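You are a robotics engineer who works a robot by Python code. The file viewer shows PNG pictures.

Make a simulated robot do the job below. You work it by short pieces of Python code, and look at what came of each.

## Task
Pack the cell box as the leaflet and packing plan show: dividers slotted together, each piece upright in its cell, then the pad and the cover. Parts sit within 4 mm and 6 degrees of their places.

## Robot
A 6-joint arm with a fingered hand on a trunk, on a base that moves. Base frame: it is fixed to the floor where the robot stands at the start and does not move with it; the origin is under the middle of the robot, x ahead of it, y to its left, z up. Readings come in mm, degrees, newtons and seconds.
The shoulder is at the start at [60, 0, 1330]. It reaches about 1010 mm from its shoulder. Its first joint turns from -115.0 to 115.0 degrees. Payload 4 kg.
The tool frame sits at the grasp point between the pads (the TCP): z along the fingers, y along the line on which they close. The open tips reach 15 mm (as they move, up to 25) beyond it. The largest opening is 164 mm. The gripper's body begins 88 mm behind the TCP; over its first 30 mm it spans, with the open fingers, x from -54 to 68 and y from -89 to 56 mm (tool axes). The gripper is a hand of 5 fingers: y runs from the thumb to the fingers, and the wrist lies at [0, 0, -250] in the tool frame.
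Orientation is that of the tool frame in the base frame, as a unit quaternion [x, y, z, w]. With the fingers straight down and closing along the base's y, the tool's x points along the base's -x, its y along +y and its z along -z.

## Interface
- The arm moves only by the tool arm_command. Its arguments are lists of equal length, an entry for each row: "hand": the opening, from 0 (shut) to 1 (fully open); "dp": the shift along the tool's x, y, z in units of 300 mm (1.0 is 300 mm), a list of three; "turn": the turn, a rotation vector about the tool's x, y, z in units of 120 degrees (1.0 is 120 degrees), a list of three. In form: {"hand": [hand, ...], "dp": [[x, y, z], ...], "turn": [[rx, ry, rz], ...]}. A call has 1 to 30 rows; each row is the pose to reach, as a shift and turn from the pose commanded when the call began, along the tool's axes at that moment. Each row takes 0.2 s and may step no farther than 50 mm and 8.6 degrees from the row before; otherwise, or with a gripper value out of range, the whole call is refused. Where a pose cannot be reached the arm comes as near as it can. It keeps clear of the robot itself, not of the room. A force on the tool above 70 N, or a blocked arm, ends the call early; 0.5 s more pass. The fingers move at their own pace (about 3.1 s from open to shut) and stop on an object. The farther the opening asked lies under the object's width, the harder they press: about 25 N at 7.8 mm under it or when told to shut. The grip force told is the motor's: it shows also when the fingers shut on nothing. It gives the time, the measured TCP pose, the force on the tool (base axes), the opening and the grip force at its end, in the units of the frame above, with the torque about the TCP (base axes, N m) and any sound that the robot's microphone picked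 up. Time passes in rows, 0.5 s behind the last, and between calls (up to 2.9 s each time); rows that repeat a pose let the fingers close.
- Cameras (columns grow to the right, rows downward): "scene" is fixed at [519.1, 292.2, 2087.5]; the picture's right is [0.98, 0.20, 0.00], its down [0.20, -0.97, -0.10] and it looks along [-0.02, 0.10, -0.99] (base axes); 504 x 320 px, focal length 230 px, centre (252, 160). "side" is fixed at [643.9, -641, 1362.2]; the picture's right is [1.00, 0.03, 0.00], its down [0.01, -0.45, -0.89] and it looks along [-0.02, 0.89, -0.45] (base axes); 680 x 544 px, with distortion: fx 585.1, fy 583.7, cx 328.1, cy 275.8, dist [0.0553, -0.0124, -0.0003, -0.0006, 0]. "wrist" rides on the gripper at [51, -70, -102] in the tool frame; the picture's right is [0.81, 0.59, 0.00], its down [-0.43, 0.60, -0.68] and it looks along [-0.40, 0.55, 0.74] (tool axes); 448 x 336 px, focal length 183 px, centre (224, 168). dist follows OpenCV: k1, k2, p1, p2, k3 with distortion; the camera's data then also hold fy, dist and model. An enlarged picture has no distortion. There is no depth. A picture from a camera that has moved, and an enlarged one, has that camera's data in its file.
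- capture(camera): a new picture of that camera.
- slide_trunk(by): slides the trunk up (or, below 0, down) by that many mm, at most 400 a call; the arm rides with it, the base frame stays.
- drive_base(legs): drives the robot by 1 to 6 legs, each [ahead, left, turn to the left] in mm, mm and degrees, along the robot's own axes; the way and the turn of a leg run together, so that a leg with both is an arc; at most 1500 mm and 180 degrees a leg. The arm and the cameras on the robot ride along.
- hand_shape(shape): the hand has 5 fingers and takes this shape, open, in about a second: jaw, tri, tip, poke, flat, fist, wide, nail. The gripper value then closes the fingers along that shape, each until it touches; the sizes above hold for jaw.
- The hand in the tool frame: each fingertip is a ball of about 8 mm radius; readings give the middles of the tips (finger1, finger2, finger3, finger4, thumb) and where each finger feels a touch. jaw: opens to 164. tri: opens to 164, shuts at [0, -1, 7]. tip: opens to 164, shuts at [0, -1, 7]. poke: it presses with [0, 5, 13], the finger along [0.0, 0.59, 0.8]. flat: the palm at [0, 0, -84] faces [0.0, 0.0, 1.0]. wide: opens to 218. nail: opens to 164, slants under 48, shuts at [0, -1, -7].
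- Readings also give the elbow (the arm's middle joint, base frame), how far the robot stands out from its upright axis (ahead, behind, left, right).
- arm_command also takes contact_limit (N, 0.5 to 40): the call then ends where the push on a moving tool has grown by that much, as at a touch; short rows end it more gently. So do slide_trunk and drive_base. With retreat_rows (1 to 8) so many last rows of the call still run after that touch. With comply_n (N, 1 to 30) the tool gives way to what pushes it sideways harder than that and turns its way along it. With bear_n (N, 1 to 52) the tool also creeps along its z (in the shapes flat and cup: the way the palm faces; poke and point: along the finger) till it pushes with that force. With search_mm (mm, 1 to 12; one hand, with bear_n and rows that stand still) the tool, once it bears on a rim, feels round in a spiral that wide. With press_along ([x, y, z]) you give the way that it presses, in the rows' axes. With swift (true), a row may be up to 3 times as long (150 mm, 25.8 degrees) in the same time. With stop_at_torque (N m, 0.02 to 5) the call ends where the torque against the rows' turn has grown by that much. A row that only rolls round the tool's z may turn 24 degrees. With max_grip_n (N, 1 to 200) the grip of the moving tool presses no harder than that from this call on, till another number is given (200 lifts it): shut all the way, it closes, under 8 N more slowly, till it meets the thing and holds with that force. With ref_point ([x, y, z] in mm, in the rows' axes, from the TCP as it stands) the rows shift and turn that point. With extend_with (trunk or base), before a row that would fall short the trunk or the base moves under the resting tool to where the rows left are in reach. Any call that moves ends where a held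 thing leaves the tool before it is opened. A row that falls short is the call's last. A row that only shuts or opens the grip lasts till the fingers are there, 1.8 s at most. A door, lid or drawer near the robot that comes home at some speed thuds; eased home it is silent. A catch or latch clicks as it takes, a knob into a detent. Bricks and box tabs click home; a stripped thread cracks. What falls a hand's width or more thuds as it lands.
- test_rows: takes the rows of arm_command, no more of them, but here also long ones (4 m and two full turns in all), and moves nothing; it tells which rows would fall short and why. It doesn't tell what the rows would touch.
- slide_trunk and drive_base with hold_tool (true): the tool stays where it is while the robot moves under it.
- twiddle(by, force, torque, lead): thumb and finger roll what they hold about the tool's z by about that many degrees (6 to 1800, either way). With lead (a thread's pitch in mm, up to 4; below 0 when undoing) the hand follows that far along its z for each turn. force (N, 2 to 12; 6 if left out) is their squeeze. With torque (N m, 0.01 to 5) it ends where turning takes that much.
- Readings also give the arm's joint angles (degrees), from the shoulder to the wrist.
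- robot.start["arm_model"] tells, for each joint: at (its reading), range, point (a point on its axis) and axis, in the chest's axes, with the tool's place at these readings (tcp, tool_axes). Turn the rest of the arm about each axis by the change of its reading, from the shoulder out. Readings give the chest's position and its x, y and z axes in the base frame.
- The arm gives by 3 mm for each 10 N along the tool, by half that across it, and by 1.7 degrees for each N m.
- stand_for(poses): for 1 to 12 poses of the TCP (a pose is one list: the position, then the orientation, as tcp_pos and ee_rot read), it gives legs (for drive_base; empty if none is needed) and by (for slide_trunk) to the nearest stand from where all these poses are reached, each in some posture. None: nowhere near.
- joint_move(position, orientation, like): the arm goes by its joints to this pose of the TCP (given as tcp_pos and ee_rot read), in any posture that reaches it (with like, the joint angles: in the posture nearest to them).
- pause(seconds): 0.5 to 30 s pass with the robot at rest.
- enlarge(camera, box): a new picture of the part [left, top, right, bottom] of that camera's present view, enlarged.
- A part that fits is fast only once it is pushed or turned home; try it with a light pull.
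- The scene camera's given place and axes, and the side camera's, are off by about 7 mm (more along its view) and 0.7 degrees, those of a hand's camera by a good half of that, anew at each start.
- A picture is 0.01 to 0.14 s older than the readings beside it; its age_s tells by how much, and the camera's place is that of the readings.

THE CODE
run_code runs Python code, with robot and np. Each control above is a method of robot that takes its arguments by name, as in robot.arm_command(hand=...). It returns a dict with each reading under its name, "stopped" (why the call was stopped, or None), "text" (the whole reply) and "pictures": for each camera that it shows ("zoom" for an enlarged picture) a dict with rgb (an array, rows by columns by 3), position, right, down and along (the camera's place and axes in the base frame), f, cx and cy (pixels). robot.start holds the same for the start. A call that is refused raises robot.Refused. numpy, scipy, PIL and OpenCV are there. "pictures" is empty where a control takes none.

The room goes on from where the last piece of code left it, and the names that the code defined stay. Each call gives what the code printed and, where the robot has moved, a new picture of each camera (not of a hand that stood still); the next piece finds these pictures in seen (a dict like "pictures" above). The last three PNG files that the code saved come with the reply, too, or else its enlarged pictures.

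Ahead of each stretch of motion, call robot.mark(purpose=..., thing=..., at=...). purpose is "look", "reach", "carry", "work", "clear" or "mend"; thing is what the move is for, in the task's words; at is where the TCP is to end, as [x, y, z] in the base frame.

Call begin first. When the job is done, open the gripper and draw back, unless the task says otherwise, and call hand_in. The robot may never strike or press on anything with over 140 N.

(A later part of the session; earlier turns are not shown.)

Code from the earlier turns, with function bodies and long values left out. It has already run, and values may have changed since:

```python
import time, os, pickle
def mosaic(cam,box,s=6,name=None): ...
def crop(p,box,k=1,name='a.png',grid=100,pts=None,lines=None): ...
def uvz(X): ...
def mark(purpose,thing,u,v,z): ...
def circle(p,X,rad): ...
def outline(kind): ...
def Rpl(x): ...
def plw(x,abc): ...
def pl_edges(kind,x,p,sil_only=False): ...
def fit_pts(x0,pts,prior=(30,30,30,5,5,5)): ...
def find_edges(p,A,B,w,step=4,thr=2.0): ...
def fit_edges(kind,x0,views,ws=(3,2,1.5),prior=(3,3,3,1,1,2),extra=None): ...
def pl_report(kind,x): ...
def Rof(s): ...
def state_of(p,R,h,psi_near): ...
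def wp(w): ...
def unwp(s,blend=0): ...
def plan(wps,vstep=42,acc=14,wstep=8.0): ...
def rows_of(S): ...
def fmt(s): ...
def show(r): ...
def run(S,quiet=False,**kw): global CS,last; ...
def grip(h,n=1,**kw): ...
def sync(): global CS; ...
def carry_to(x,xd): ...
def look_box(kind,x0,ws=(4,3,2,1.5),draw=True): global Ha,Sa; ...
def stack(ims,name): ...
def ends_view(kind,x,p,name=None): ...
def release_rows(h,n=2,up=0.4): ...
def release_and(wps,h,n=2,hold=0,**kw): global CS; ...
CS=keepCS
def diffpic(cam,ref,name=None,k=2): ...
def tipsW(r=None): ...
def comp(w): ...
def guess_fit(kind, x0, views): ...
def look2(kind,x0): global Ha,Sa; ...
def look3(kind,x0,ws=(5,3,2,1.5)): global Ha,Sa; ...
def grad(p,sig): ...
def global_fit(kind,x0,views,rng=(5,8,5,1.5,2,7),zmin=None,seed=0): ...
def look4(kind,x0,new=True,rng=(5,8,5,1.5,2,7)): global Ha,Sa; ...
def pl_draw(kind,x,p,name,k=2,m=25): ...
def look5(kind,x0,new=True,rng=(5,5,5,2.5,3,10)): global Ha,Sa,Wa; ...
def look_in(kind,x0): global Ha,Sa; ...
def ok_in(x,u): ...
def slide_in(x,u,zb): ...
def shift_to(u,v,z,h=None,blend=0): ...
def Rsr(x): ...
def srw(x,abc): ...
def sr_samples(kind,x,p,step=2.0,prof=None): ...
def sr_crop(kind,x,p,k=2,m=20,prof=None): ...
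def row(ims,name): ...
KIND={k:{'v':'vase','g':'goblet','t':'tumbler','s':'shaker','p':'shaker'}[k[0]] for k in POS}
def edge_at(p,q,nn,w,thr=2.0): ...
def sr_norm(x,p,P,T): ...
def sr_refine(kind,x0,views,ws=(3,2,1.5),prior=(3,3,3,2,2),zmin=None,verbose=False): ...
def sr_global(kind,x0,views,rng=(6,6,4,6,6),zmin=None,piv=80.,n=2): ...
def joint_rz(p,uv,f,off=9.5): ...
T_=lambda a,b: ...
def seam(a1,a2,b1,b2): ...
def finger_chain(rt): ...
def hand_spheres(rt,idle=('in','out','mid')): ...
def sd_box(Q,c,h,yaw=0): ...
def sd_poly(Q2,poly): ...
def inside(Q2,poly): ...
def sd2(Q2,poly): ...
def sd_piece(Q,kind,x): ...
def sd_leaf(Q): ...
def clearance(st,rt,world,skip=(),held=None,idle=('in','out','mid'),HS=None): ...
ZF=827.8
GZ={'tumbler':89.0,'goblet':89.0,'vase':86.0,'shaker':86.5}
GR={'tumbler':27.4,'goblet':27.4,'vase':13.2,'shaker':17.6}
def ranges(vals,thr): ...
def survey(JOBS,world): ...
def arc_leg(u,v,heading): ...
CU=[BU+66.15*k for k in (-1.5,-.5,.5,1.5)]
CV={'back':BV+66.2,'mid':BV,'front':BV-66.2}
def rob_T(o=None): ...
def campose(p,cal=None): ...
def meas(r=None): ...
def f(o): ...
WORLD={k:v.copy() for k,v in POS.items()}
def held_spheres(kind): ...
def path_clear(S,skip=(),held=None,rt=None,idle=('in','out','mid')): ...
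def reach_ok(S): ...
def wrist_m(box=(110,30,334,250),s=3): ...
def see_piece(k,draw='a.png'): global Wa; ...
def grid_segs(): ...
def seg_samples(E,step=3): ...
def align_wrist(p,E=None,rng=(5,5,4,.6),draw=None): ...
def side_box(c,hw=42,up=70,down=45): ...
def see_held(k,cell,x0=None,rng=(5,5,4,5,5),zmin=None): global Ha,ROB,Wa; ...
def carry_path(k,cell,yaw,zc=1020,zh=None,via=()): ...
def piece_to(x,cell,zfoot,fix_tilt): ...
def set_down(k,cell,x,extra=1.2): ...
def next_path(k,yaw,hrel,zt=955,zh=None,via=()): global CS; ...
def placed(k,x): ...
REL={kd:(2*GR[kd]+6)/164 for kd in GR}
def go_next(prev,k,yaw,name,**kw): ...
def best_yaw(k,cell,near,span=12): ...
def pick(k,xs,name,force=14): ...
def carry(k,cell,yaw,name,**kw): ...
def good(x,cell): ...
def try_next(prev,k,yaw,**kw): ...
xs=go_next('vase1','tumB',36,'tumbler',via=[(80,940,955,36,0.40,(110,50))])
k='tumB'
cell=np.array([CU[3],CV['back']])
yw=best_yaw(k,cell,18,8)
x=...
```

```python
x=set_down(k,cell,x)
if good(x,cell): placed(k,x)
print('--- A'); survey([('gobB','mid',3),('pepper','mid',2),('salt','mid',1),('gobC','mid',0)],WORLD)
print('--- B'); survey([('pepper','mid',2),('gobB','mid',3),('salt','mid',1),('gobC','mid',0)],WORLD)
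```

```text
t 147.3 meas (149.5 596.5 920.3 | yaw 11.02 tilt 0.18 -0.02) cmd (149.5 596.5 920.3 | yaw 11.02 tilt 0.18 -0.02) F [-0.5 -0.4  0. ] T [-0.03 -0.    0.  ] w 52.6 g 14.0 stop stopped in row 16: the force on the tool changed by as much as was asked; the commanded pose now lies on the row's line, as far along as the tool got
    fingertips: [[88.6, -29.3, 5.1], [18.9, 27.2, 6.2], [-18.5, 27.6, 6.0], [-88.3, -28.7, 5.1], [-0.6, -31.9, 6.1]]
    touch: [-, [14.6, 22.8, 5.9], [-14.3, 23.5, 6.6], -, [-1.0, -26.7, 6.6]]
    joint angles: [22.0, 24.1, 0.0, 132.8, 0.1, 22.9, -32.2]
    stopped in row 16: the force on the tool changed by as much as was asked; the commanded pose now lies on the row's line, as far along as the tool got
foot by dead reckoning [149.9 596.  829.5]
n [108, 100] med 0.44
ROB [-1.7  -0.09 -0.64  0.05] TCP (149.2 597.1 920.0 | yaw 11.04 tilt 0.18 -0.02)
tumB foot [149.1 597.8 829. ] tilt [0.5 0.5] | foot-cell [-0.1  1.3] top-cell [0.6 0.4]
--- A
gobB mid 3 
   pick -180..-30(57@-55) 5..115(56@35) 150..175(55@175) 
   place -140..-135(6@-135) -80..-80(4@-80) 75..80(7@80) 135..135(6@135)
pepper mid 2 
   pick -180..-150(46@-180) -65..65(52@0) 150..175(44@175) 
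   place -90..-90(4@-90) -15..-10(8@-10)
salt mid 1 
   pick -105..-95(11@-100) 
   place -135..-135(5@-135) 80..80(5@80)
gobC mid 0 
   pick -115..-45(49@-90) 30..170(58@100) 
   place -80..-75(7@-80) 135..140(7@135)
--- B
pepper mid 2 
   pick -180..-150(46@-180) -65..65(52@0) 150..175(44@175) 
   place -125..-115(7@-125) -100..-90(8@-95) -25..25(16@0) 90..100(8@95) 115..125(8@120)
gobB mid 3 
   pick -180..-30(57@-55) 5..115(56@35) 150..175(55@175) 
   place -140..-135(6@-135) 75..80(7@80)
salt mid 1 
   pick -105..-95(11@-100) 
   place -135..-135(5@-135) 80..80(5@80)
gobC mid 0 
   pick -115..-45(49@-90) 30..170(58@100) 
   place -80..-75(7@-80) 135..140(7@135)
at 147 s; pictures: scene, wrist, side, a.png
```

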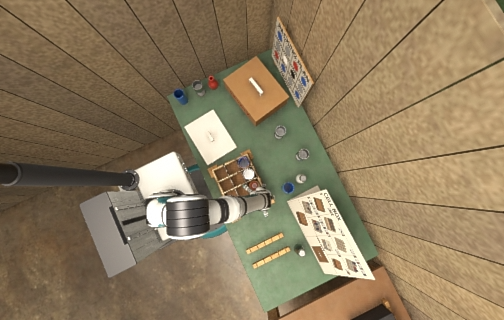

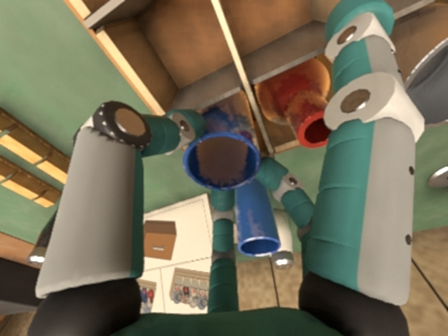

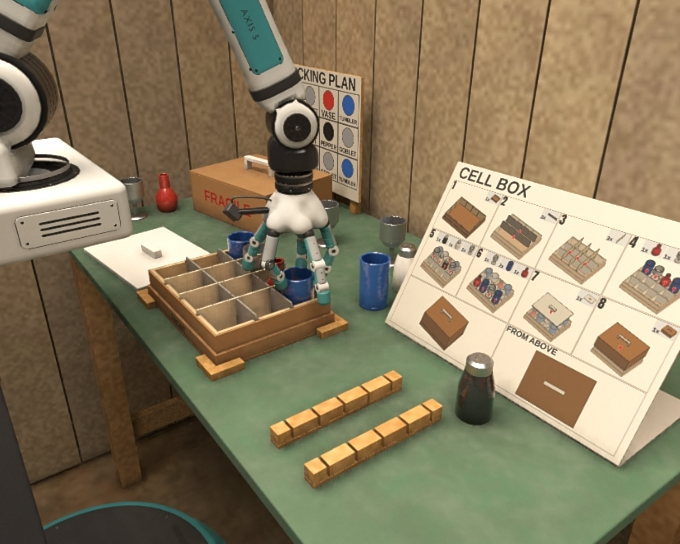

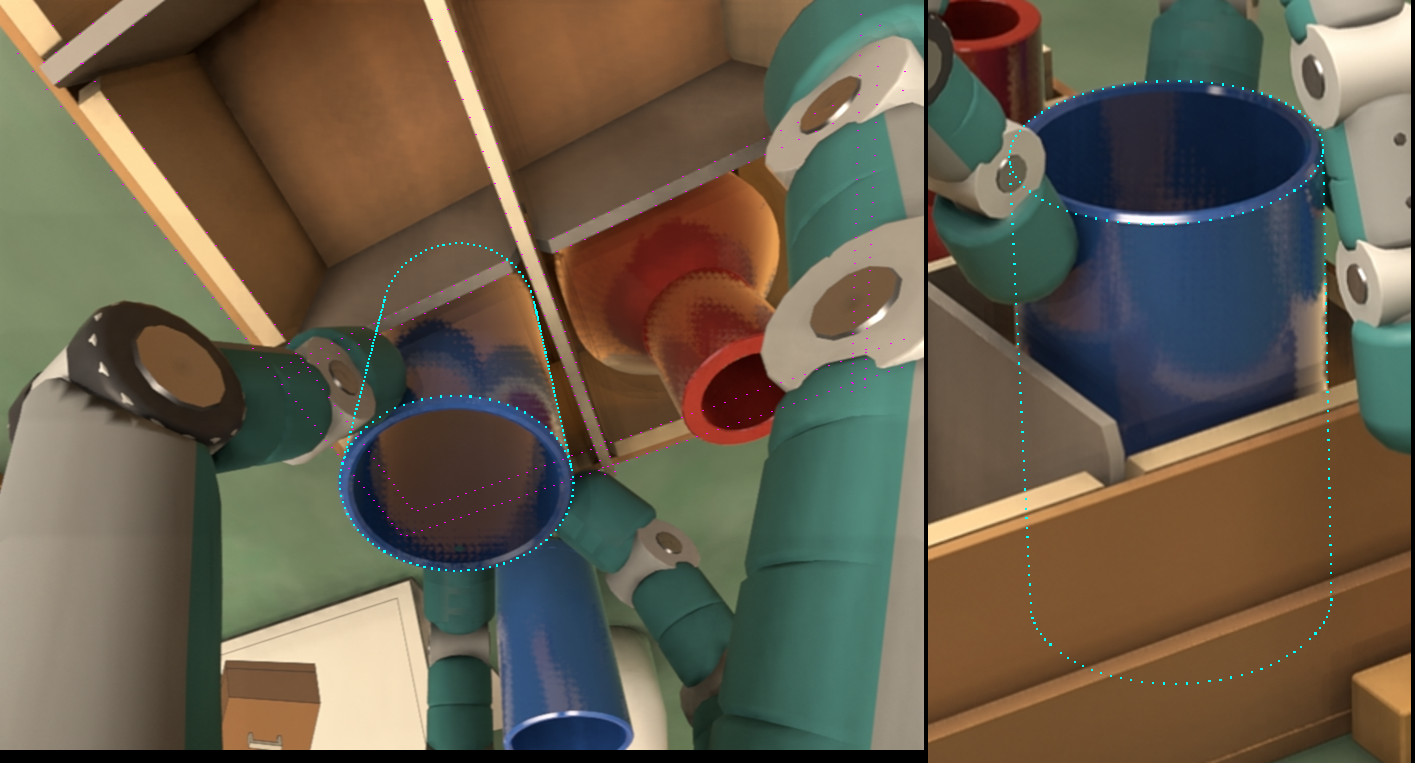

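```python
kd='shaker'; x_=WORLD['salt']; HS=hand_spheres(GR[kd]+8+7)
print([(y,)+tuple(np.round(a,1) if not isinstance(a,str) else a for a in clearance(wp((x_[0],x_[1],x_[2]+GZ[kd],y,0)),0,WORLD,('salt',),HS=HS)) for y in range(-112,-88,3)])
for via in ([],[(130,700,955,-60,0.33,50)],[(120,740,955,-85,0.33,50)],[(110,760,955,-92,0.33,50)]):
    try_next('tumB','salt',-100,via=via)
HS=hand_spheres(GR[kd]+8+1,('in','mid'))
print([(y,)+tuple(np.round(a,1) if not isinstance(a,str) else a for a in clearance(wp((CU[1],CV['mid'],ZF+GZ[kd],y,0)),0,WORLD,('salt','box'),HS=HS)) for y in list(range(-141,-126,2))+list(range(-84,-70,2))+[-2,0,2]])
```

```text
[(-112, np.float64(6.9), 'leaflet'), (-109, np.float64(7.7), 'leaflet'), (-106, np.float64(8.7), 'leaflet'), (-103, np.float64(9.9), 'leaflet'), (-100, np.float64(11.2), 'leaflet'), (-97, np.float64(12.6), 'leaflet'), (-94, np.float64(9.1), 'tumA'), (-91, np.float64(4.5), 'tumA')]
-100 {'via': []} 21 (11.2, 'leaflet', '(157.6 839.9 939.8 | yaw -100.00 tilt 0.00 0.00)')
-100 {'via': [(130, 700, 955, -60, 0.33, 50)]} 21 (11.2, 'leaflet', '(157.6 839.9 939.8 | yaw -100.00 tilt 0.00 0.00)')
-100 {'via': [(120, 740, 955, -85, 0.33, 50)]} 22 (11.2, 'leaflet', '(157.6 839.9 939.8 | yaw -100.00 tilt 0.00 0.00)')
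-100 {'via': [(110, 760, 955, -92, 0.33, 50)]} 22 (11.2, 'leaflet', '(157.6 839.9 939.8 | yaw -100.00 tilt 0.00 0.00)')
[(-141, np.float64(-3.1), 'vase1'), (-139, np.float64(0.1), 'vase1'), (-137, np.float64(3.3), 'vase1'), (-135, np.float64(6.4), 'gobA'), (-133, np.float64(4.3), 'gobA'), (-131, np.float64(2.3), 'gobA'), (-129, np.float64(0.3), 'gobA'), (-127, np.float64(-1.5), 'gobA'), (-84, np.float64(-4.4), 'tumC'), (-82, np.float64(-7.6), 'tumC'), (-80, np.float64(-10.8), 'tumC'), (-78, np.float64(-13.9), 'tumC'), (-76, np.float64(-17.1), 'tumC'), (-74, np.float64(-20.1), 'tumC'), (-72, np.float64(-20.1), 'tumC'), (-2, np.float64(3.0), 'gobA'), (0, np.float64(3.9), 'gobA'), (2, np.float64(2.7), 'gobA')]
at 147 s; pictures: none, as the robot has not moved
```

```python
GZ['shaker']=87.3
xs=go_next('tumB','salt',-99,'salt',via=[(130,710,955,-62,0.33,60)])
Hb=mosaic('side',[340,130,480,300],5); crop(Hb,[0,0,700,850],1,'b.png',lines=[circle(Hb,X,8) for X in tipsW()])
```

```text
21 (22.5, 'vase1', '(149.5 596.5 920.7 | yaw 11.02 tilt 0.18 -0.02)') (11.6, 'leaflet', '(157.6 839.9 944.5 | yaw -98.99 tilt 0.00 0.00)') every row is in reach
t 152.7 meas (156.4 840.2 939.7 | yaw -98.76 tilt -0.38 0.01) cmd (157.6 839.9 939.8 | yaw -99.00 tilt 0.00 0.00) F [0.1 0.1 0.7] T [-0.03 -0.02  0.06] w 50.1 g 0.0 stop None
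    fingertips: [[112.8, -37.2, -10.7], [19.3, 25.7, 5.9], [-19.2, 26.1, 6.4], [-111.1, -35.5, -9.0], [-0.2, -32.1, 5.8]]
    joint angles: [14.4, 47.1, 0.0, 85.0, 0.0, 48.1, 85.2]
salt seen at [156.6 838.7 825.1   0.   -0. ] diff [-0.9 -1.2  1.6]
at 153 s; pictures: scene, wrist, side, a.png, b.png
```

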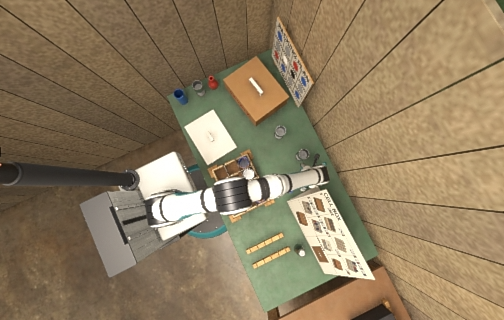

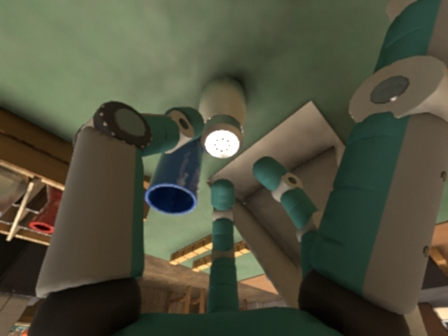

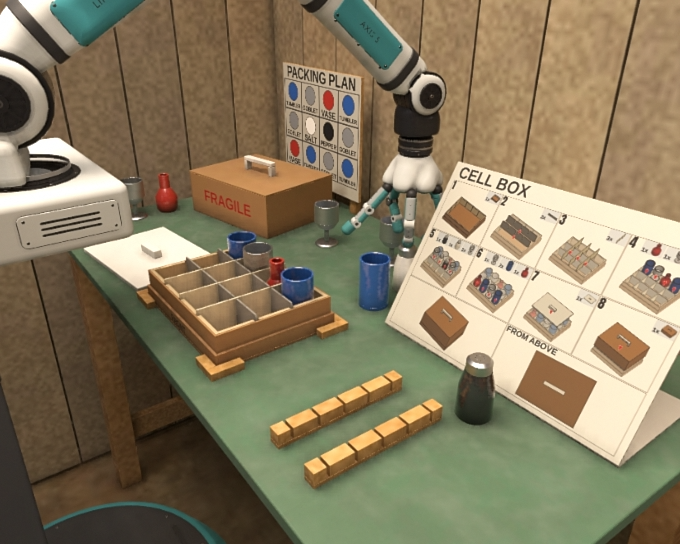

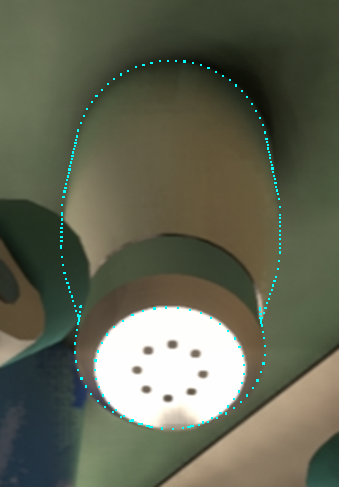

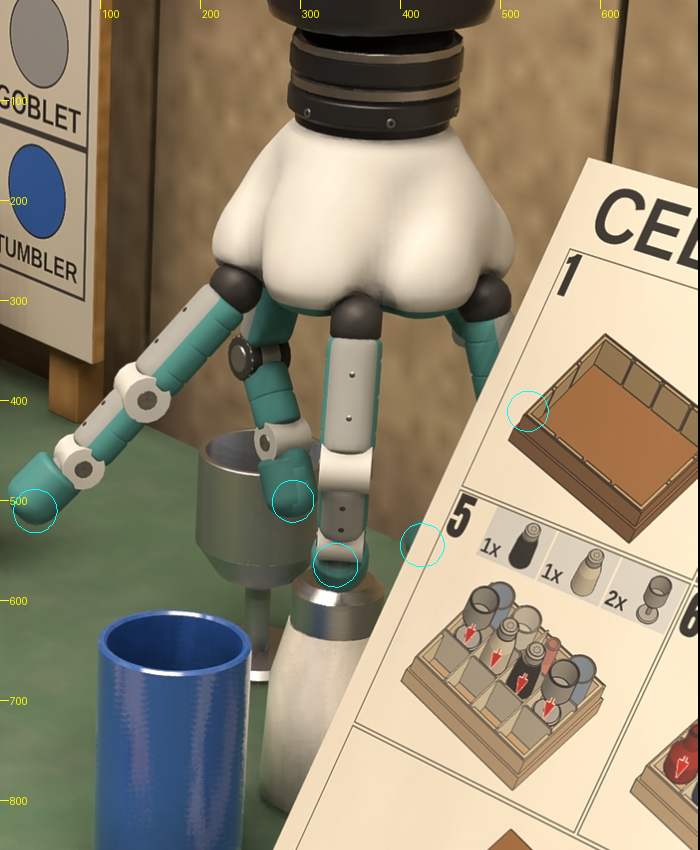

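```python
k='salt'; cell=np.array([CU[1],CV['mid']]); yw=-135.0; xs[:2]=[157.0,838.6]
if pick(k,xs,'salt'): x=carry(k,cell,yw,'salt',zc=1024)
```

```text
t 155.3 meas (156.6 840.4 911.2 | yaw -98.64 tilt -0.34 0.03) cmd (158.1 838.3 911.3 | yaw -99.00 tilt 0.00 0.00) F [0.1 0.7 0.5] T [ 0.   -0.01  0.01] w 31.8 g 13.7 stop None
    mean force: [-0.03, 0.21, 0.18]
    fingertips: [[97.8, -31.5, 1.4], [13.1, 18.4, 6.9], [-13.3, 19.1, 6.0], [-100.1, -33.5, -1.3], [0.5, -22.0, 5.8]]
    touch: [-, [10.1, 14.0, 5.8], [-11.6, 13.1, 6.3], -, [-1.4, -16.4, 6.0]]
    joint angles: [14.5, 49.9, 0.0, 84.8, 0.0, 45.5, 85.1]
17 (6.4, 'box', '(18.5 528.3 988.2 | yaw -135.00 tilt 0.00 0.00)') would fall short: row 14, 15, 16, 17 (row 14: joint 3 at its end (1 is at the shoulder); short by 4.0 mm and 0.0 degrees; the last pose is in reach with the trunk moved by -100.0 mm; with extend_with the robot looks for a place from which the rows are in reach)
NOT MOVED
at 155 s; pictures: scene, wrist, side
```

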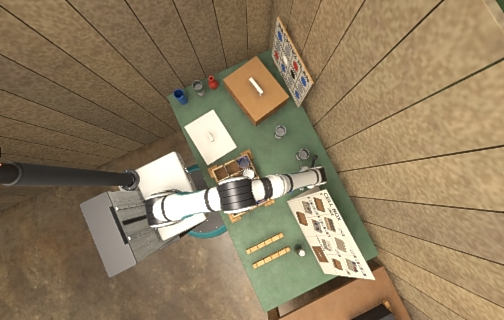

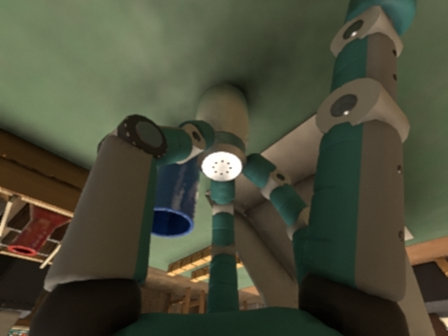

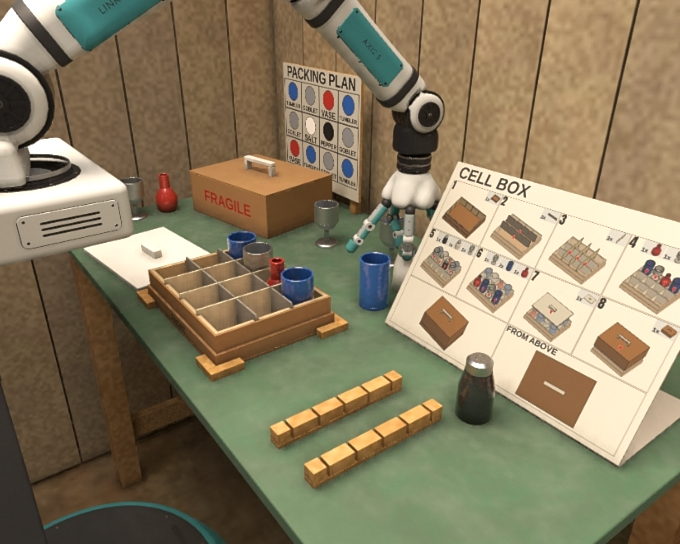

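```python
c=unwp(CS)
S=plan([(c[0],c[1],1026,c[3],c[4],(28,40),c[6]),(cell[0]+1,cell[1]+48,1026,yw,c[4])],acc=10)
pc=path_clear(S,(k,'table'),held_spheres('shaker'),23); ro=reach_ok(S); print(len(S),pc,ro)
if pc[0]>5 and ro.startswith('every'):
    mark('carry','salt',cell[0],cell[1],ZF+87.3); run(S)
    r=robot.drive_base(legs=[[-48,0,0]]); last=r; sync(); show(r); print(uvz(np.array(r['chest position'])).round(1))
    x=see_held(k,cell,rng=(6,6,5,5,5))
```

```text
15 (15.4, 'leaflet', '(158.1 838.3 913.9 | yaw -99.00 tilt 0.00 0.00)') every row is in reach
t 159.4 meas (17.4 578.5 1025.4 | yaw -134.78 tilt -0.25 0.07) cmd (17.9 578.3 1026.0 | yaw -135.00 tilt 0.00 0.00) F [-0.1  0.4 -1.4] T [ 0.01 -0.01  0.01] w 31.8 g 14.2 stop None
    fingertips: [[90.4, -28.9, 5.4], [13.1, 18.4, 6.9], [-13.5, 17.7, 5.9], [-88.9, -29.2, 4.2], [0.5, -22.0, 5.8]]
    touch: [-, [9.5, 14.2, 6.1], [-11.1, 14.5, 6.1], -, [-1.2, -16.5, 6.2]]
    joint angles: [1.5, 2.7, 0.0, 139.7, 0.0, 37.8, 134.2]
t 160.8 meas (17.6 529.9 1024.7 | yaw -134.70 tilt -0.27 0.05) cmd (17.6 529.9 1024.7 | yaw -134.70 tilt -0.27 0.05) F [ 0.7 -0.1 -1.6] T [0.01 0.01 0.  ] w 31.8 g 13.7 stop None
    fingertips: [[88.2, -28.7, 5.0], [13.1, 18.4, 6.9], [-13.5, 17.7, 5.9], [-88.9, -29.2, 4.2], [-0.5, -22.9, 6.4]]
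    touch: [-, [9.4, 14.3, 6.3], [-10.9, 12.6, 6.2], -, [-1.8, -17.6, 5.5]]
    joint angles: [1.6, 2.6, 0.0, 139.7, 0.0, 37.9, 134.2]
[  17.2  139.6 1220.7]
n [153, 136] med 0.42
ROB [-0.58 -0.56  0.39 -0.01] TCP (18.7 529.5 1025.8 | yaw -134.76 tilt -0.27 0.05)
salt foot [ 17.4 528.9 939.3] tilt [-0.3 -0.1] | foot-cell [ 0.5 -1.4] top-cell [ 0.4 -0.9]
at 161 s; pictures: scene, wrist, side, a.png
```

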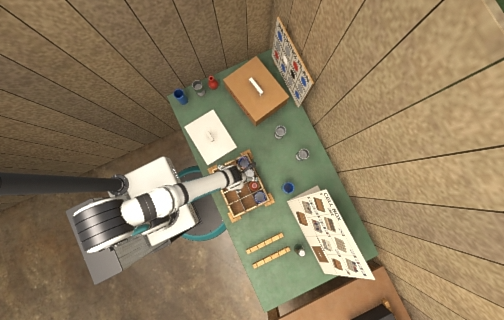

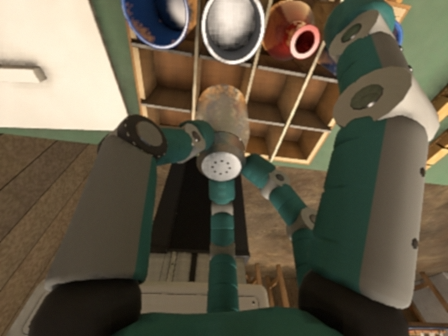

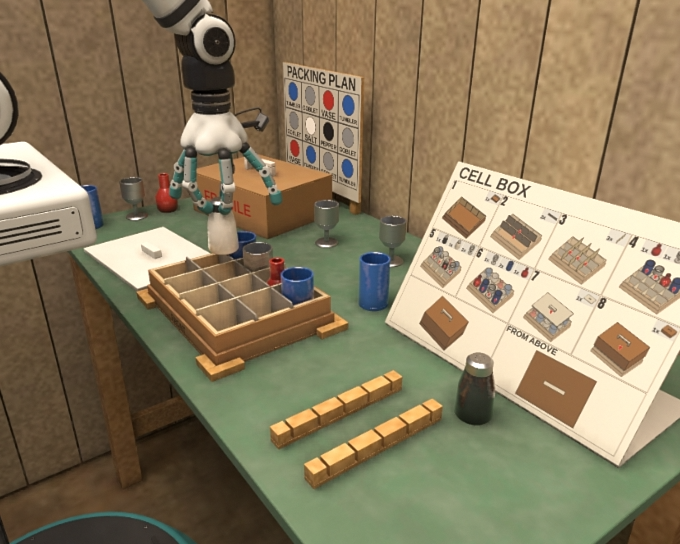

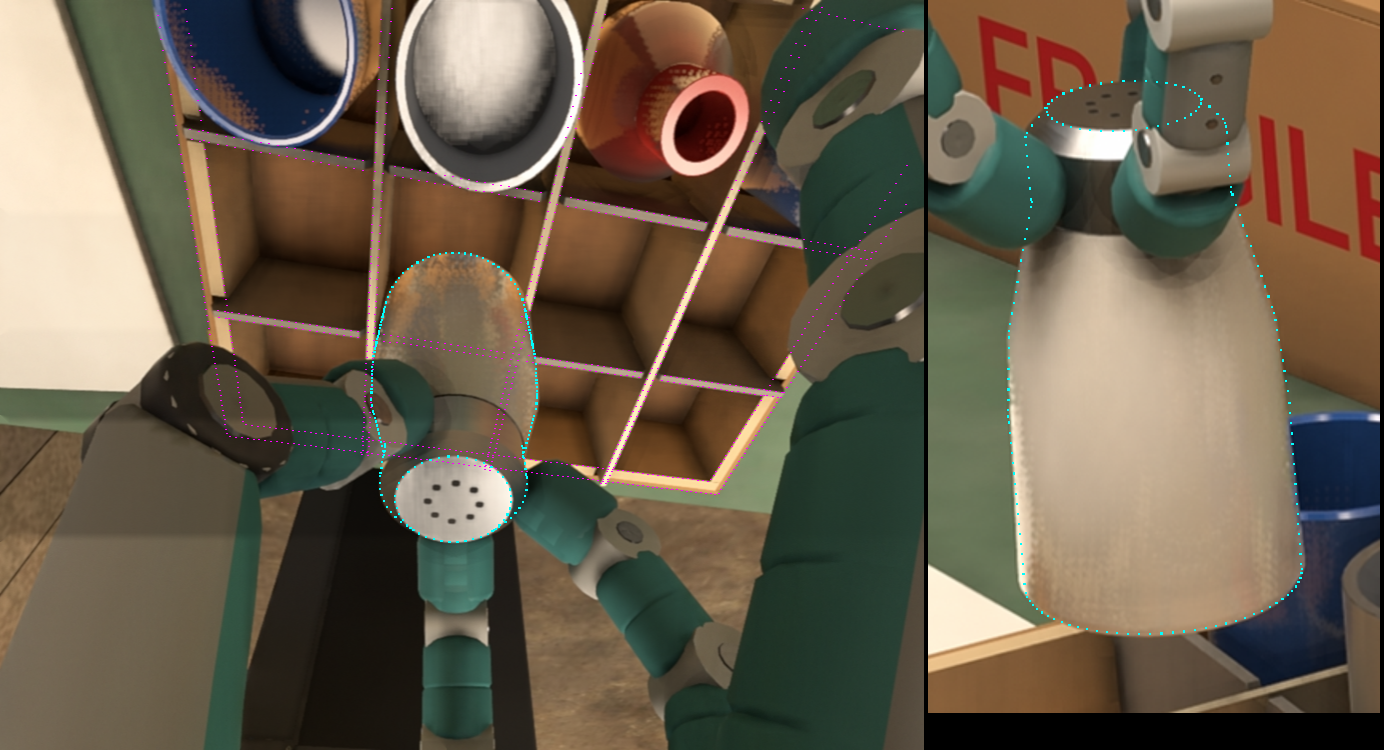

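```python
def remeasure(keys,views=None):
    if views is None: views=[mosaic('side',[160,215,330,330],6),mosaic('scene',[200,145,284,225],6)]
    for kk in keys:
        kd=KIND[kk]; x0=WORLD[kk].copy(); y=sr_global(kd,x0,views,(3.5,3.5,.3,.01,.01),zmin=905,n=1); y=sr_refine(kd,y,views,(2,1.5),prior=(2,2,.05,.01,.01),zmin=905)
        ci=int(np.argmin(np.abs(np.array(CU)-y[0]))); rw=min(CV,key=lambda q:abs(CV[q]-y[1]))
        print(kk,rw,ci,'off',(y[:2]-[CU[ci],CV[rw]]).round(1),'z',y[2].round(1)); WORLD[kk]=np.r_[y[:2],ZF,0,0]
    return views
vs=remeasure(['tumC','gobA','vase1','tumB'])
def best_yaw(k,cell,near,span=12,gz=None):
    kd=KIND[k]; HS=hand_spheres(GR[kd]+8+1,('in','mid')); ys=np.arange(near-span,near+span+1,1.0)
    v_=[clearance(wp((cell[0],cell[1],ZF+(gz or GZ[kd]),y,0)),0,WORLD,(k,'box'),HS=HS) for y in ys]; i=int(np.argmax([a for a,_ in v_])); print('yaw',ys[i],v_[i]); return float(ys[i])
yw=best_yaw(k,cell,-135,4,86.5)
if abs(yw+135)<=1:
    mark('carry','salt',cell[0],cell[1],ZF+86.5); x=set_down(k,cell,x)
```

```text
tumC back 0 off [1.2 1.1] z 828.7
gobA back 1 off [-0.8  0.1] z 828.1
vase1 back 2 off [ 1.3 -0.5] z 829.0
tumB back 3 off [-1.5  1.4] z 827.6
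yaw -135.0 (np.float64(6.8772340922166855), 'vase1')
t 166.1 meas (19.3 530.7 916.3 | yaw -134.79 tilt -0.35 -0.03) cmd (19.3 530.7 916.3 | yaw -134.79 tilt -0.35 -0.03) F [ 0.4 -0.3  1.6] T [0.   0.   0.01] w 31.5 g 14.1 stop stopped in row 17: the force on the tool changed by as much as was asked; the commanded pose now lies on the row's line, as far along as the tool got
    fingertips: [[88.2, -28.7, 5.0], [13.1, 18.4, 6.9], [-13.5, 17.7, 5.9], [-88.9, -29.2, 4.2], [-0.5, -22.9, 6.4]]
    touch: [-, [9.9, 14.8, 6.6], [-11.1, 14.4, 5.8], -, [-1.2, -18.2, 6.2]]
    joint angles: [1.5, 21.5, 0.0, 139.5, 0.1, 19.2, 134.2]
    stopped in row 17: the force on the tool changed by as much as was asked; the commanded pose now lies on the row's line, as far along as the tool got
foot by dead reckoning [ 18.  530.  829.9]
n [95, 47] med 0.38
ROB [-1.41 -0.38 -0.84 -0.03] TCP (18.4 530.9 915.1 | yaw -134.80 tilt -0.35 -0.03)
salt foot [ 17.  528.8 828.7] tilt [-1.2  0.2] | foot-cell [ 0.1 -1.5] top-cell [0.3 0.4]
at 166 s; pictures: scene, wrist, side, a.png
```

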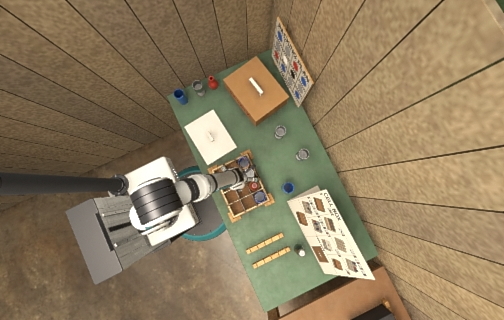

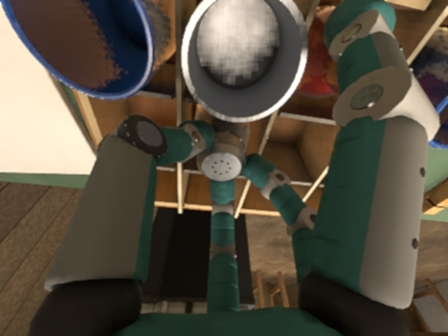

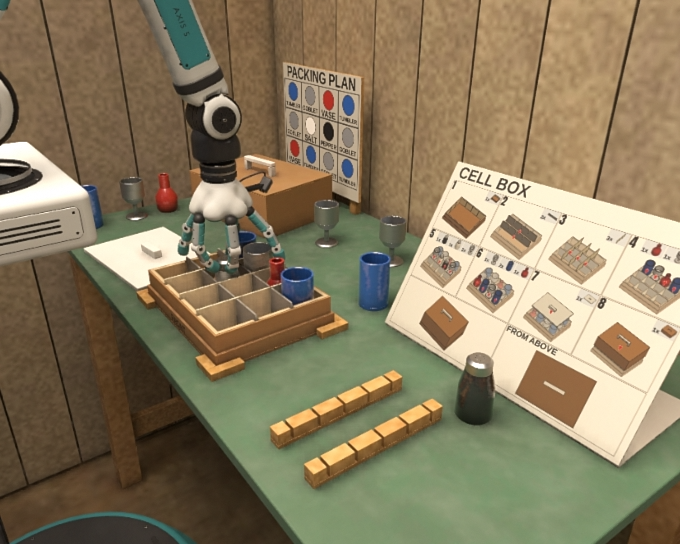

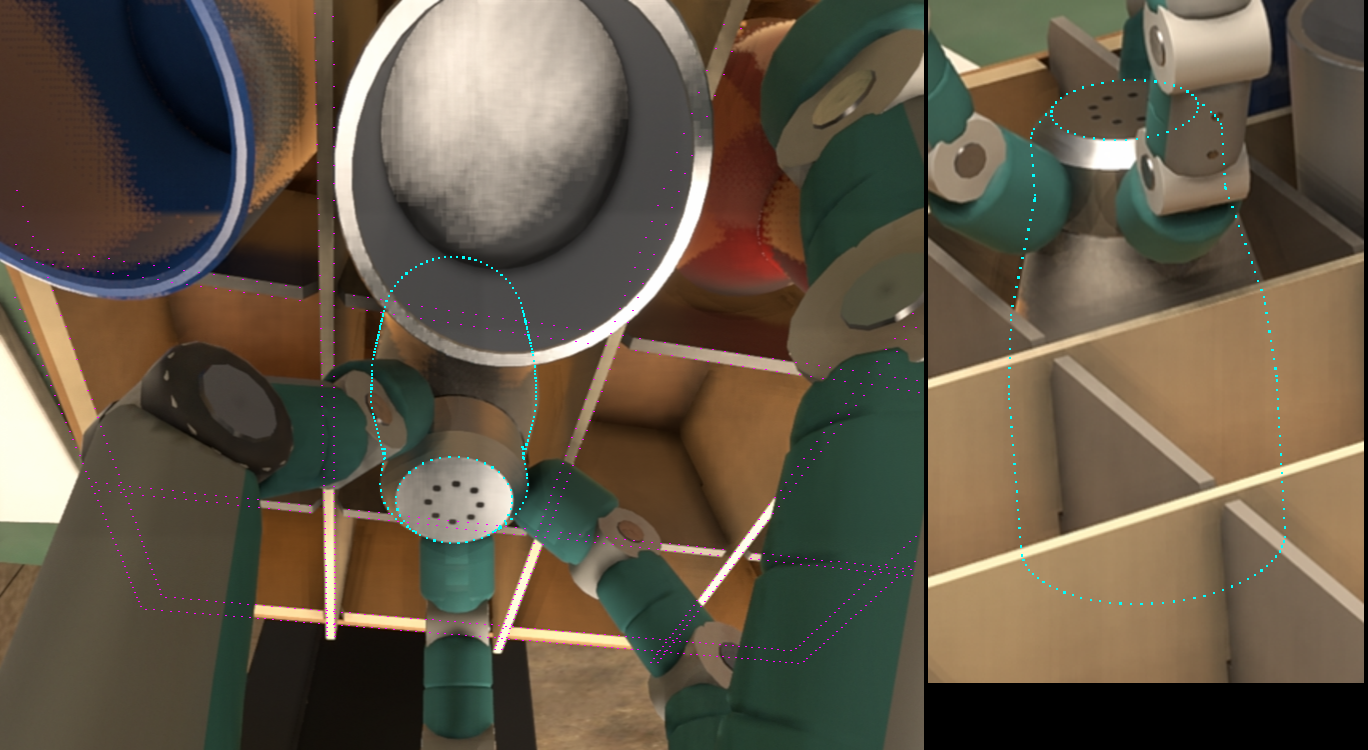

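```python
placed('salt',x)
for y_ in (-30,-10): try_next('salt','pepper',y_)
xs=go_next('salt','pepper',-15,'pepper')
```

```text
-30 {} 21 (19.1, 'tumB', '(189.3 579.6 955.0 | yaw -96.79 tilt -0.23 -0.02)')
-10 {} 23 (19.1, 'tumB', '(198.1 582.1 955.0 | yaw -87.19 tilt -0.22 -0.02)')
22 (5.5, 'vase1', '(19.3 530.7 916.5 | yaw -134.79 tilt -0.35 -0.03)') (18.6, 'pepper', '(488.2 665.5 940.1 | yaw -15.00 tilt 0.00 0.00)') every row is in reach
t 172.3 meas (488.5 666.5 939.5 | yaw -15.10 tilt 0.03 0.22) cmd (488.2 665.5 940.1 | yaw -15.00 tilt 0.00 0.00) F [-0.5 -0.1  0. ] T [ 0.02 -0.   -0.01] w 49.7 g 0.1 stop None
    fingertips: [[112.5, -35.9, -9.8], [19.0, 25.8, 6.2], [-19.1, 26.1, 6.4], [-113.0, -37.4, -11.5], [-0.4, -31.7, 5.8]]
    joint angles: [46.3, 54.9, 0.0, 70.2, 0.4, 55.0, -30.5]
pepper seen at [488.4 665.  823.    0.    0. ] diff [ 0.2 -0.5 -0.8]
at 172 s; pictures: scene, wrist, side, a.png
```

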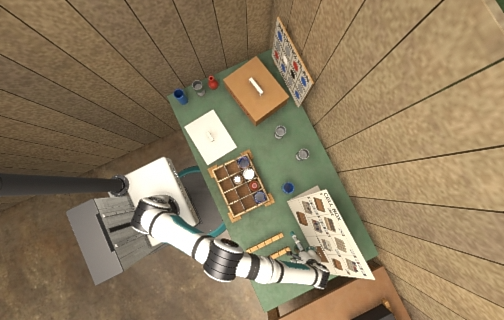

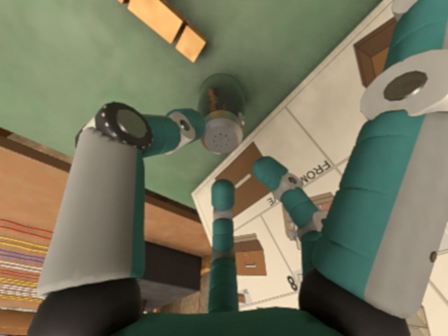

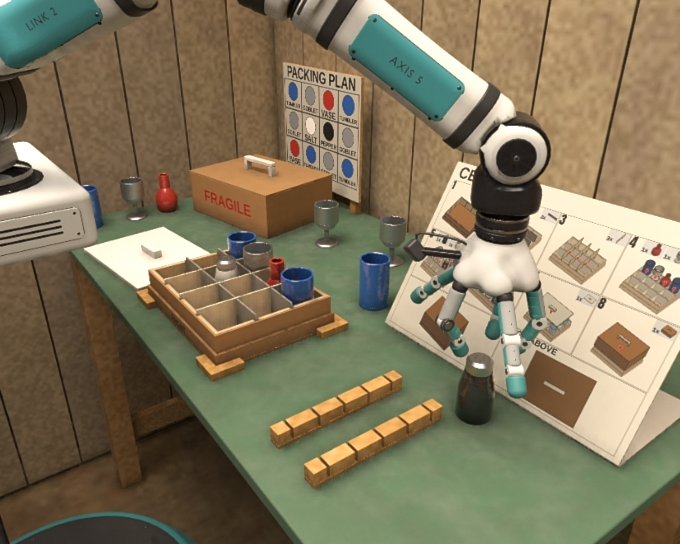

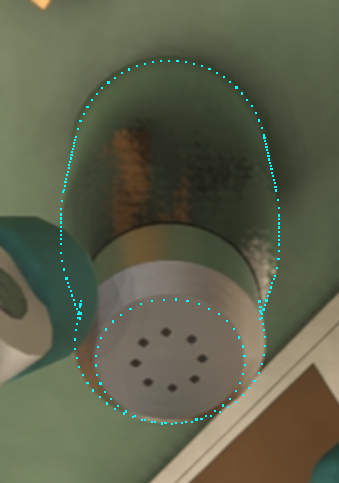

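```python
k='pepper'; cell=np.array([CU[2],CV['mid']]); yw=best_yaw(k,cell,5,12)
if pick(k,xs,'pepper'): x=carry(k,cell,yw,'pepper',zc=1020)
```

```text
yaw 6.0 (np.float64(13.669420072829798), 'vase1')
t 174.7 meas (486.7 665.2 912.2 | yaw -15.03 tilt 0.02 0.31) cmd (488.1 664.0 912.1 | yaw -15.00 tilt 0.00 0.00) F [ 0.6  0.  -0.7] T [-0.03 -0.02 -0.01] w 35.0 g 14.2 stop None
    mean force: [0.06, -0.04, 0.11]
    fingertips: [[102.6, -33.4, -1.9], [13.2, 18.2, 5.3], [-13.5, 18.8, 5.9], [-102.8, -32.9, -2.0], [-0.2, -23.0, 4.7]]
    touch: [-, [9.9, 14.1, 5.2], [-10.2, 13.8, 6.3], -, [0.4, -17.0, 5.7]]
    joint angles: [46.3, 57.4, 0.0, 70.1, 0.4, 52.6, -30.5]
18 (6.2, 'box', '(84.4 529.1 988.0 | yaw 6.00 tilt 0.00 0.00)') every row is in reach
t 179.4 meas (83.6 530.8 987.2 | yaw 5.85 tilt 0.16 -0.12) cmd (84.4 529.1 988.0 | yaw 6.00 tilt 0.00 0.00) F [ 0.3 -0.3 -1.2] T [-0.01 -0.02  0.01] w 34.2 g 13.9 stop None
    fingertips: [[89.2, -29.7, 5.0], [14.2, 17.9, 6.2], [-14.5, 17.7, 5.8], [-88.6, -28.8, 5.1], [-0.2, -23.0, 4.7]]
    touch: [-, [9.7, 14.5, 5.8], [-10.3, 13.9, 6.6], -, [0.4, -16.7, 4.6]]
    joint angles: [12.6, 9.3, 0.0, 139.5, -0.1, 31.1, -17.4]
n [173, 137] med 0.53
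ROB [-1.64 -1.09 -0.41 -0.12] TCP (83.4 530.0 987.6 | yaw 5.75 tilt 0.16 -0.12)
pepper foot [ 84.6 528.1 901.1] tilt [-0.5 -0.8] | foot-cell [ 1.5 -2.2] top-cell [ 0.3 -1.4]
at 179 s; pictures: scene, wrist, side, a.png
```

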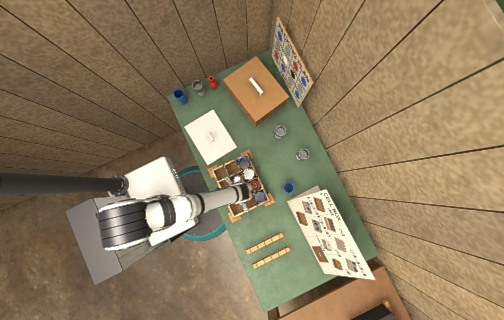

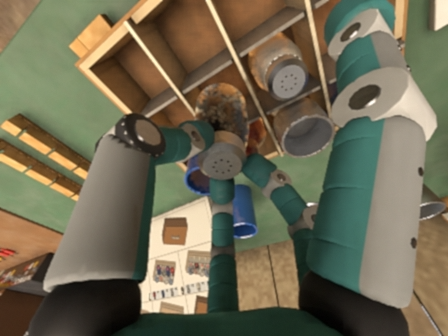

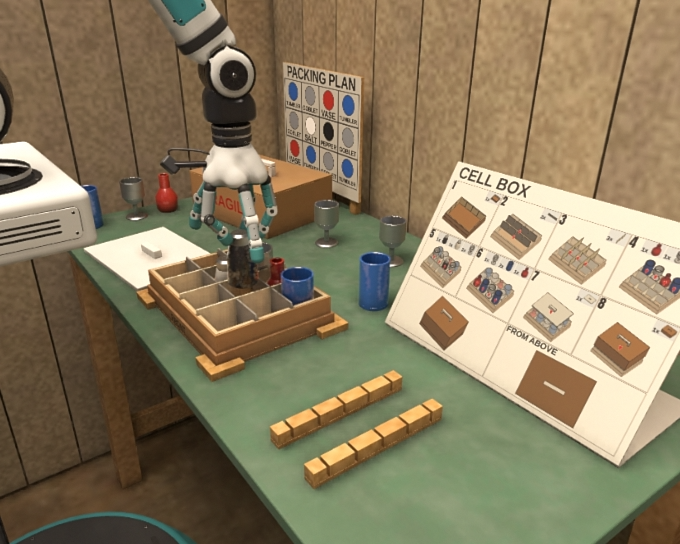

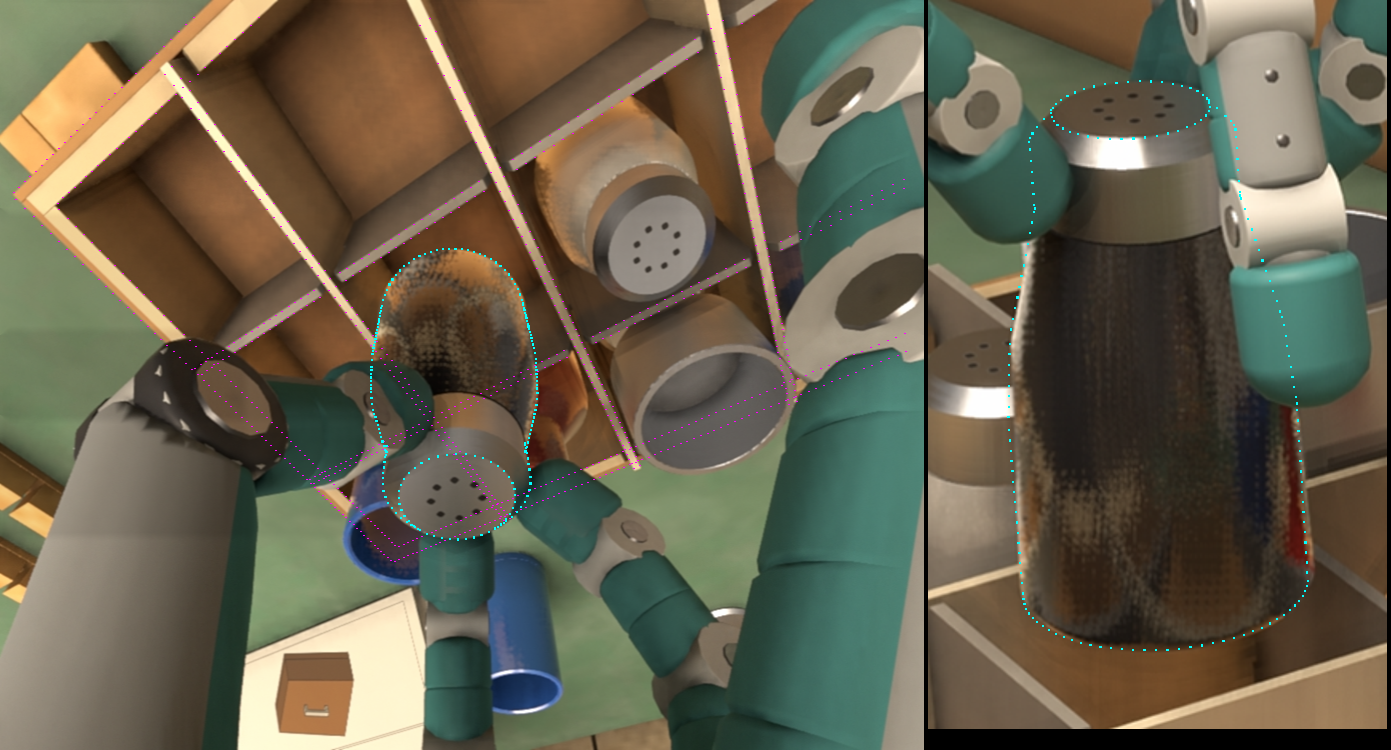

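```python
x=set_down(k,cell,x); os.replace('a.png','b.png')
if good(x,cell):
    placed(k,x); xs=go_next(k,'gobB',60,'goblet')
```

```text
t 183.4 meas (81.9 531.5 915.8 | yaw 5.76 tilt 0.10 -0.18) cmd (81.9 531.5 915.8 | yaw 5.76 tilt 0.10 -0.18) F [0.3 0.  0.7] T [-0.03 -0.    0.02] w 33.9 g 14.5 stop stopped in row 16: the force on the tool changed by as much as was asked; the commanded pose now lies on the row's line, as far along as the tool got
    fingertips: [[89.2, -29.7, 5.0], [14.5, 18.2, 5.3], [-13.3, 19.4, 6.5], [-88.6, -28.8, 5.1], [0.3, -23.3, 6.2]]
    touch: [-, [10.7, 14.5, 5.2], [-9.9, 12.7, 6.1], -, [0.8, -17.7, 5.9]]
    joint angles: [12.4, 21.7, 0.0, 138.6, -0.2, 19.4, -17.1]
    stopped in row 16: the force on the tool changed by as much as was asked; the commanded pose now lies on the row's line, as far along as the tool got
foot by dead reckoning [ 83.2 529.5 829.3]
n [89, 57] med 0.23
ROB [-1.37 -0.81  0.03 -0.09] TCP (82.2 531.8 916.2 | yaw 5.80 tilt 0.10 -0.18)
pepper foot [ 83.7 531.6 829.1] tilt [ 0.6 -0.7] | foot-cell [0.6 1.3] top-cell [-0.5  0.3]
16 (11.9, 'vase1', '(81.9 531.5 916.2 | yaw 5.76 tilt 0.10 -0.18)') (15.8, 'gobB', '(46.7 899.6 941.9 | yaw 60.00 tilt 0.00 0.00)') every row is in reach
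t 187.8 meas (45.5 899.9 943.7 | yaw 60.11 tilt 0.01 0.10) cmd (46.7 899.6 941.9 | yaw 60.00 tilt 0.00 0.00) F [-0.1  0.6 -1.3] T [ 0.03  0.04 -0.01] w 67.1 g 0.0 stop None
    fingertips: [[108.5, -35.0, -8.3], [25.5, 34.1, 7.2], [-25.4, 33.5, 6.8], [-112.8, -36.9, -10.7], [0.2, -42.0, 6.5]]
    joint angles: [3.5, 61.4, 0.0, 57.6, 0.1, 60.9, -62.7]
gobB seen at [ 48.7 898.8 824.2  -0.    0. ] diff [ 2.  -0.7  0.8]
at 188 s; pictures: scene, wrist, side, b.png, a.png
```

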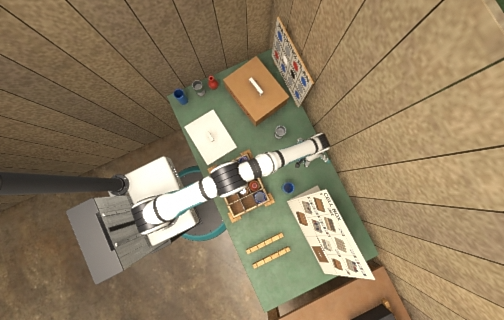

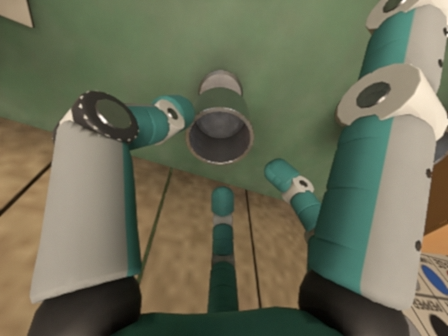

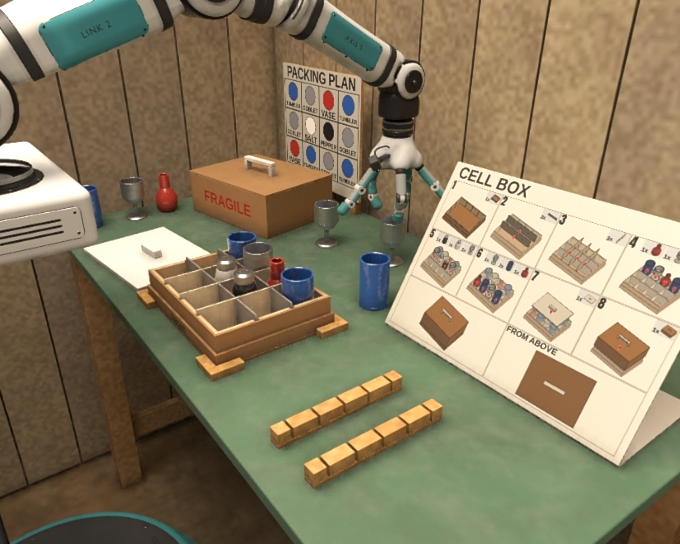

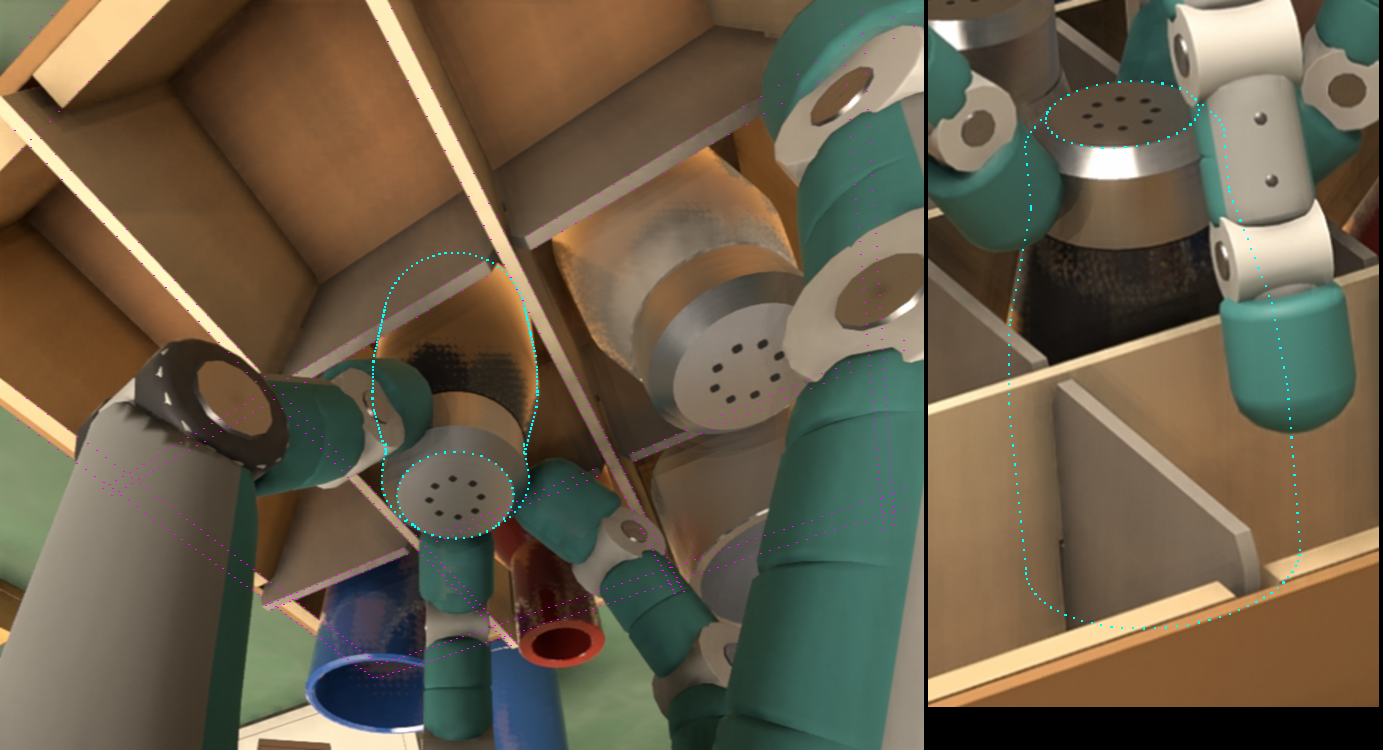

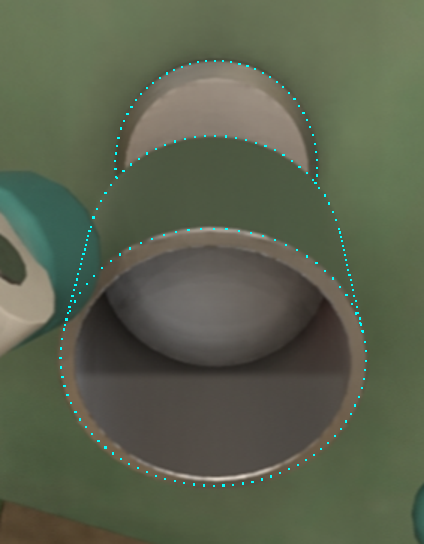

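```python
k='gobB'; cell=np.array([CU[3],CV['mid']]); yw=best_yaw(k,cell,78,8)
if pick(k,xs,'goblet'): x=carry(k,cell,yw,'goblet',zc=1026)
```

```text
yaw 81.0 (np.float64(7.862060348175582), 'pepper')
t 190.9 meas (48.4 898.9 913.0 | yaw 60.09 tilt 0.16 0.06) cmd (49.9 898.5 911.1 | yaw 60.00 tilt 0.00 0.00) F [0.9 0.6 0.4] T [0.01 0.02 0.  ] w 50.3 g 14.6 stop None
    mean force: [-0.05, 0.01, 0.08]
    fingertips: [[94.9, -30.4, 3.2], [19.0, 25.8, 6.9], [-18.3, 25.6, 5.9], [-94.1, -31.2, 3.3], [0.8, -32.9, 6.9]]
    touch: [-, [15.0, 21.7, 7.0], [-14.6, 22.8, 5.5], -, [0.6, -27.6, 6.1]]
    joint angles: [3.7, 63.8, 0.0, 57.6, 0.1, 58.4, -62.9]
18 (4.4, 'box', '(150.8 529.9 987.9 | yaw 81.00 tilt 0.00 0.00)') every row is in reach
t 195.4 meas (150.9 531.4 989.1 | yaw 81.06 tilt 0.12 0.17) cmd (150.8 529.9 987.9 | yaw 81.00 tilt 0.00 0.00) F [-0.5  0.1 -2.1] T [0.03 0.02 0.01] w 50.3 g 13.7 stop None
    fingertips: [[94.9, -30.4, 3.2], [19.0, 25.8, 6.9], [-18.3, 25.6, 5.9], [-91.4, -29.8, 4.4], [0.8, -32.9, 6.9]]
    touch: [-, [15.2, 22.2, 7.6], [-15.0, 21.9, 6.3], -, [-0.1, -27.9, 6.8]]
    joint angles: [23.4, 11.8, 0.0, 135.8, 0.4, 32.4, -104.0]
n [229, 186] med 0.39
ROB [-0.87 -1.5  -1.21  0.06] TCP (151.4 531.0 987.9 | yaw 81.21 tilt 0.12 0.17)
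gobB foot [152.4 531.3 900.8] tilt [ 0.1 -0.4] | foot-cell [3.2 1. ] top-cell [2.6 0.9]
at 195 s; pictures: scene, wrist, side, a.png
```

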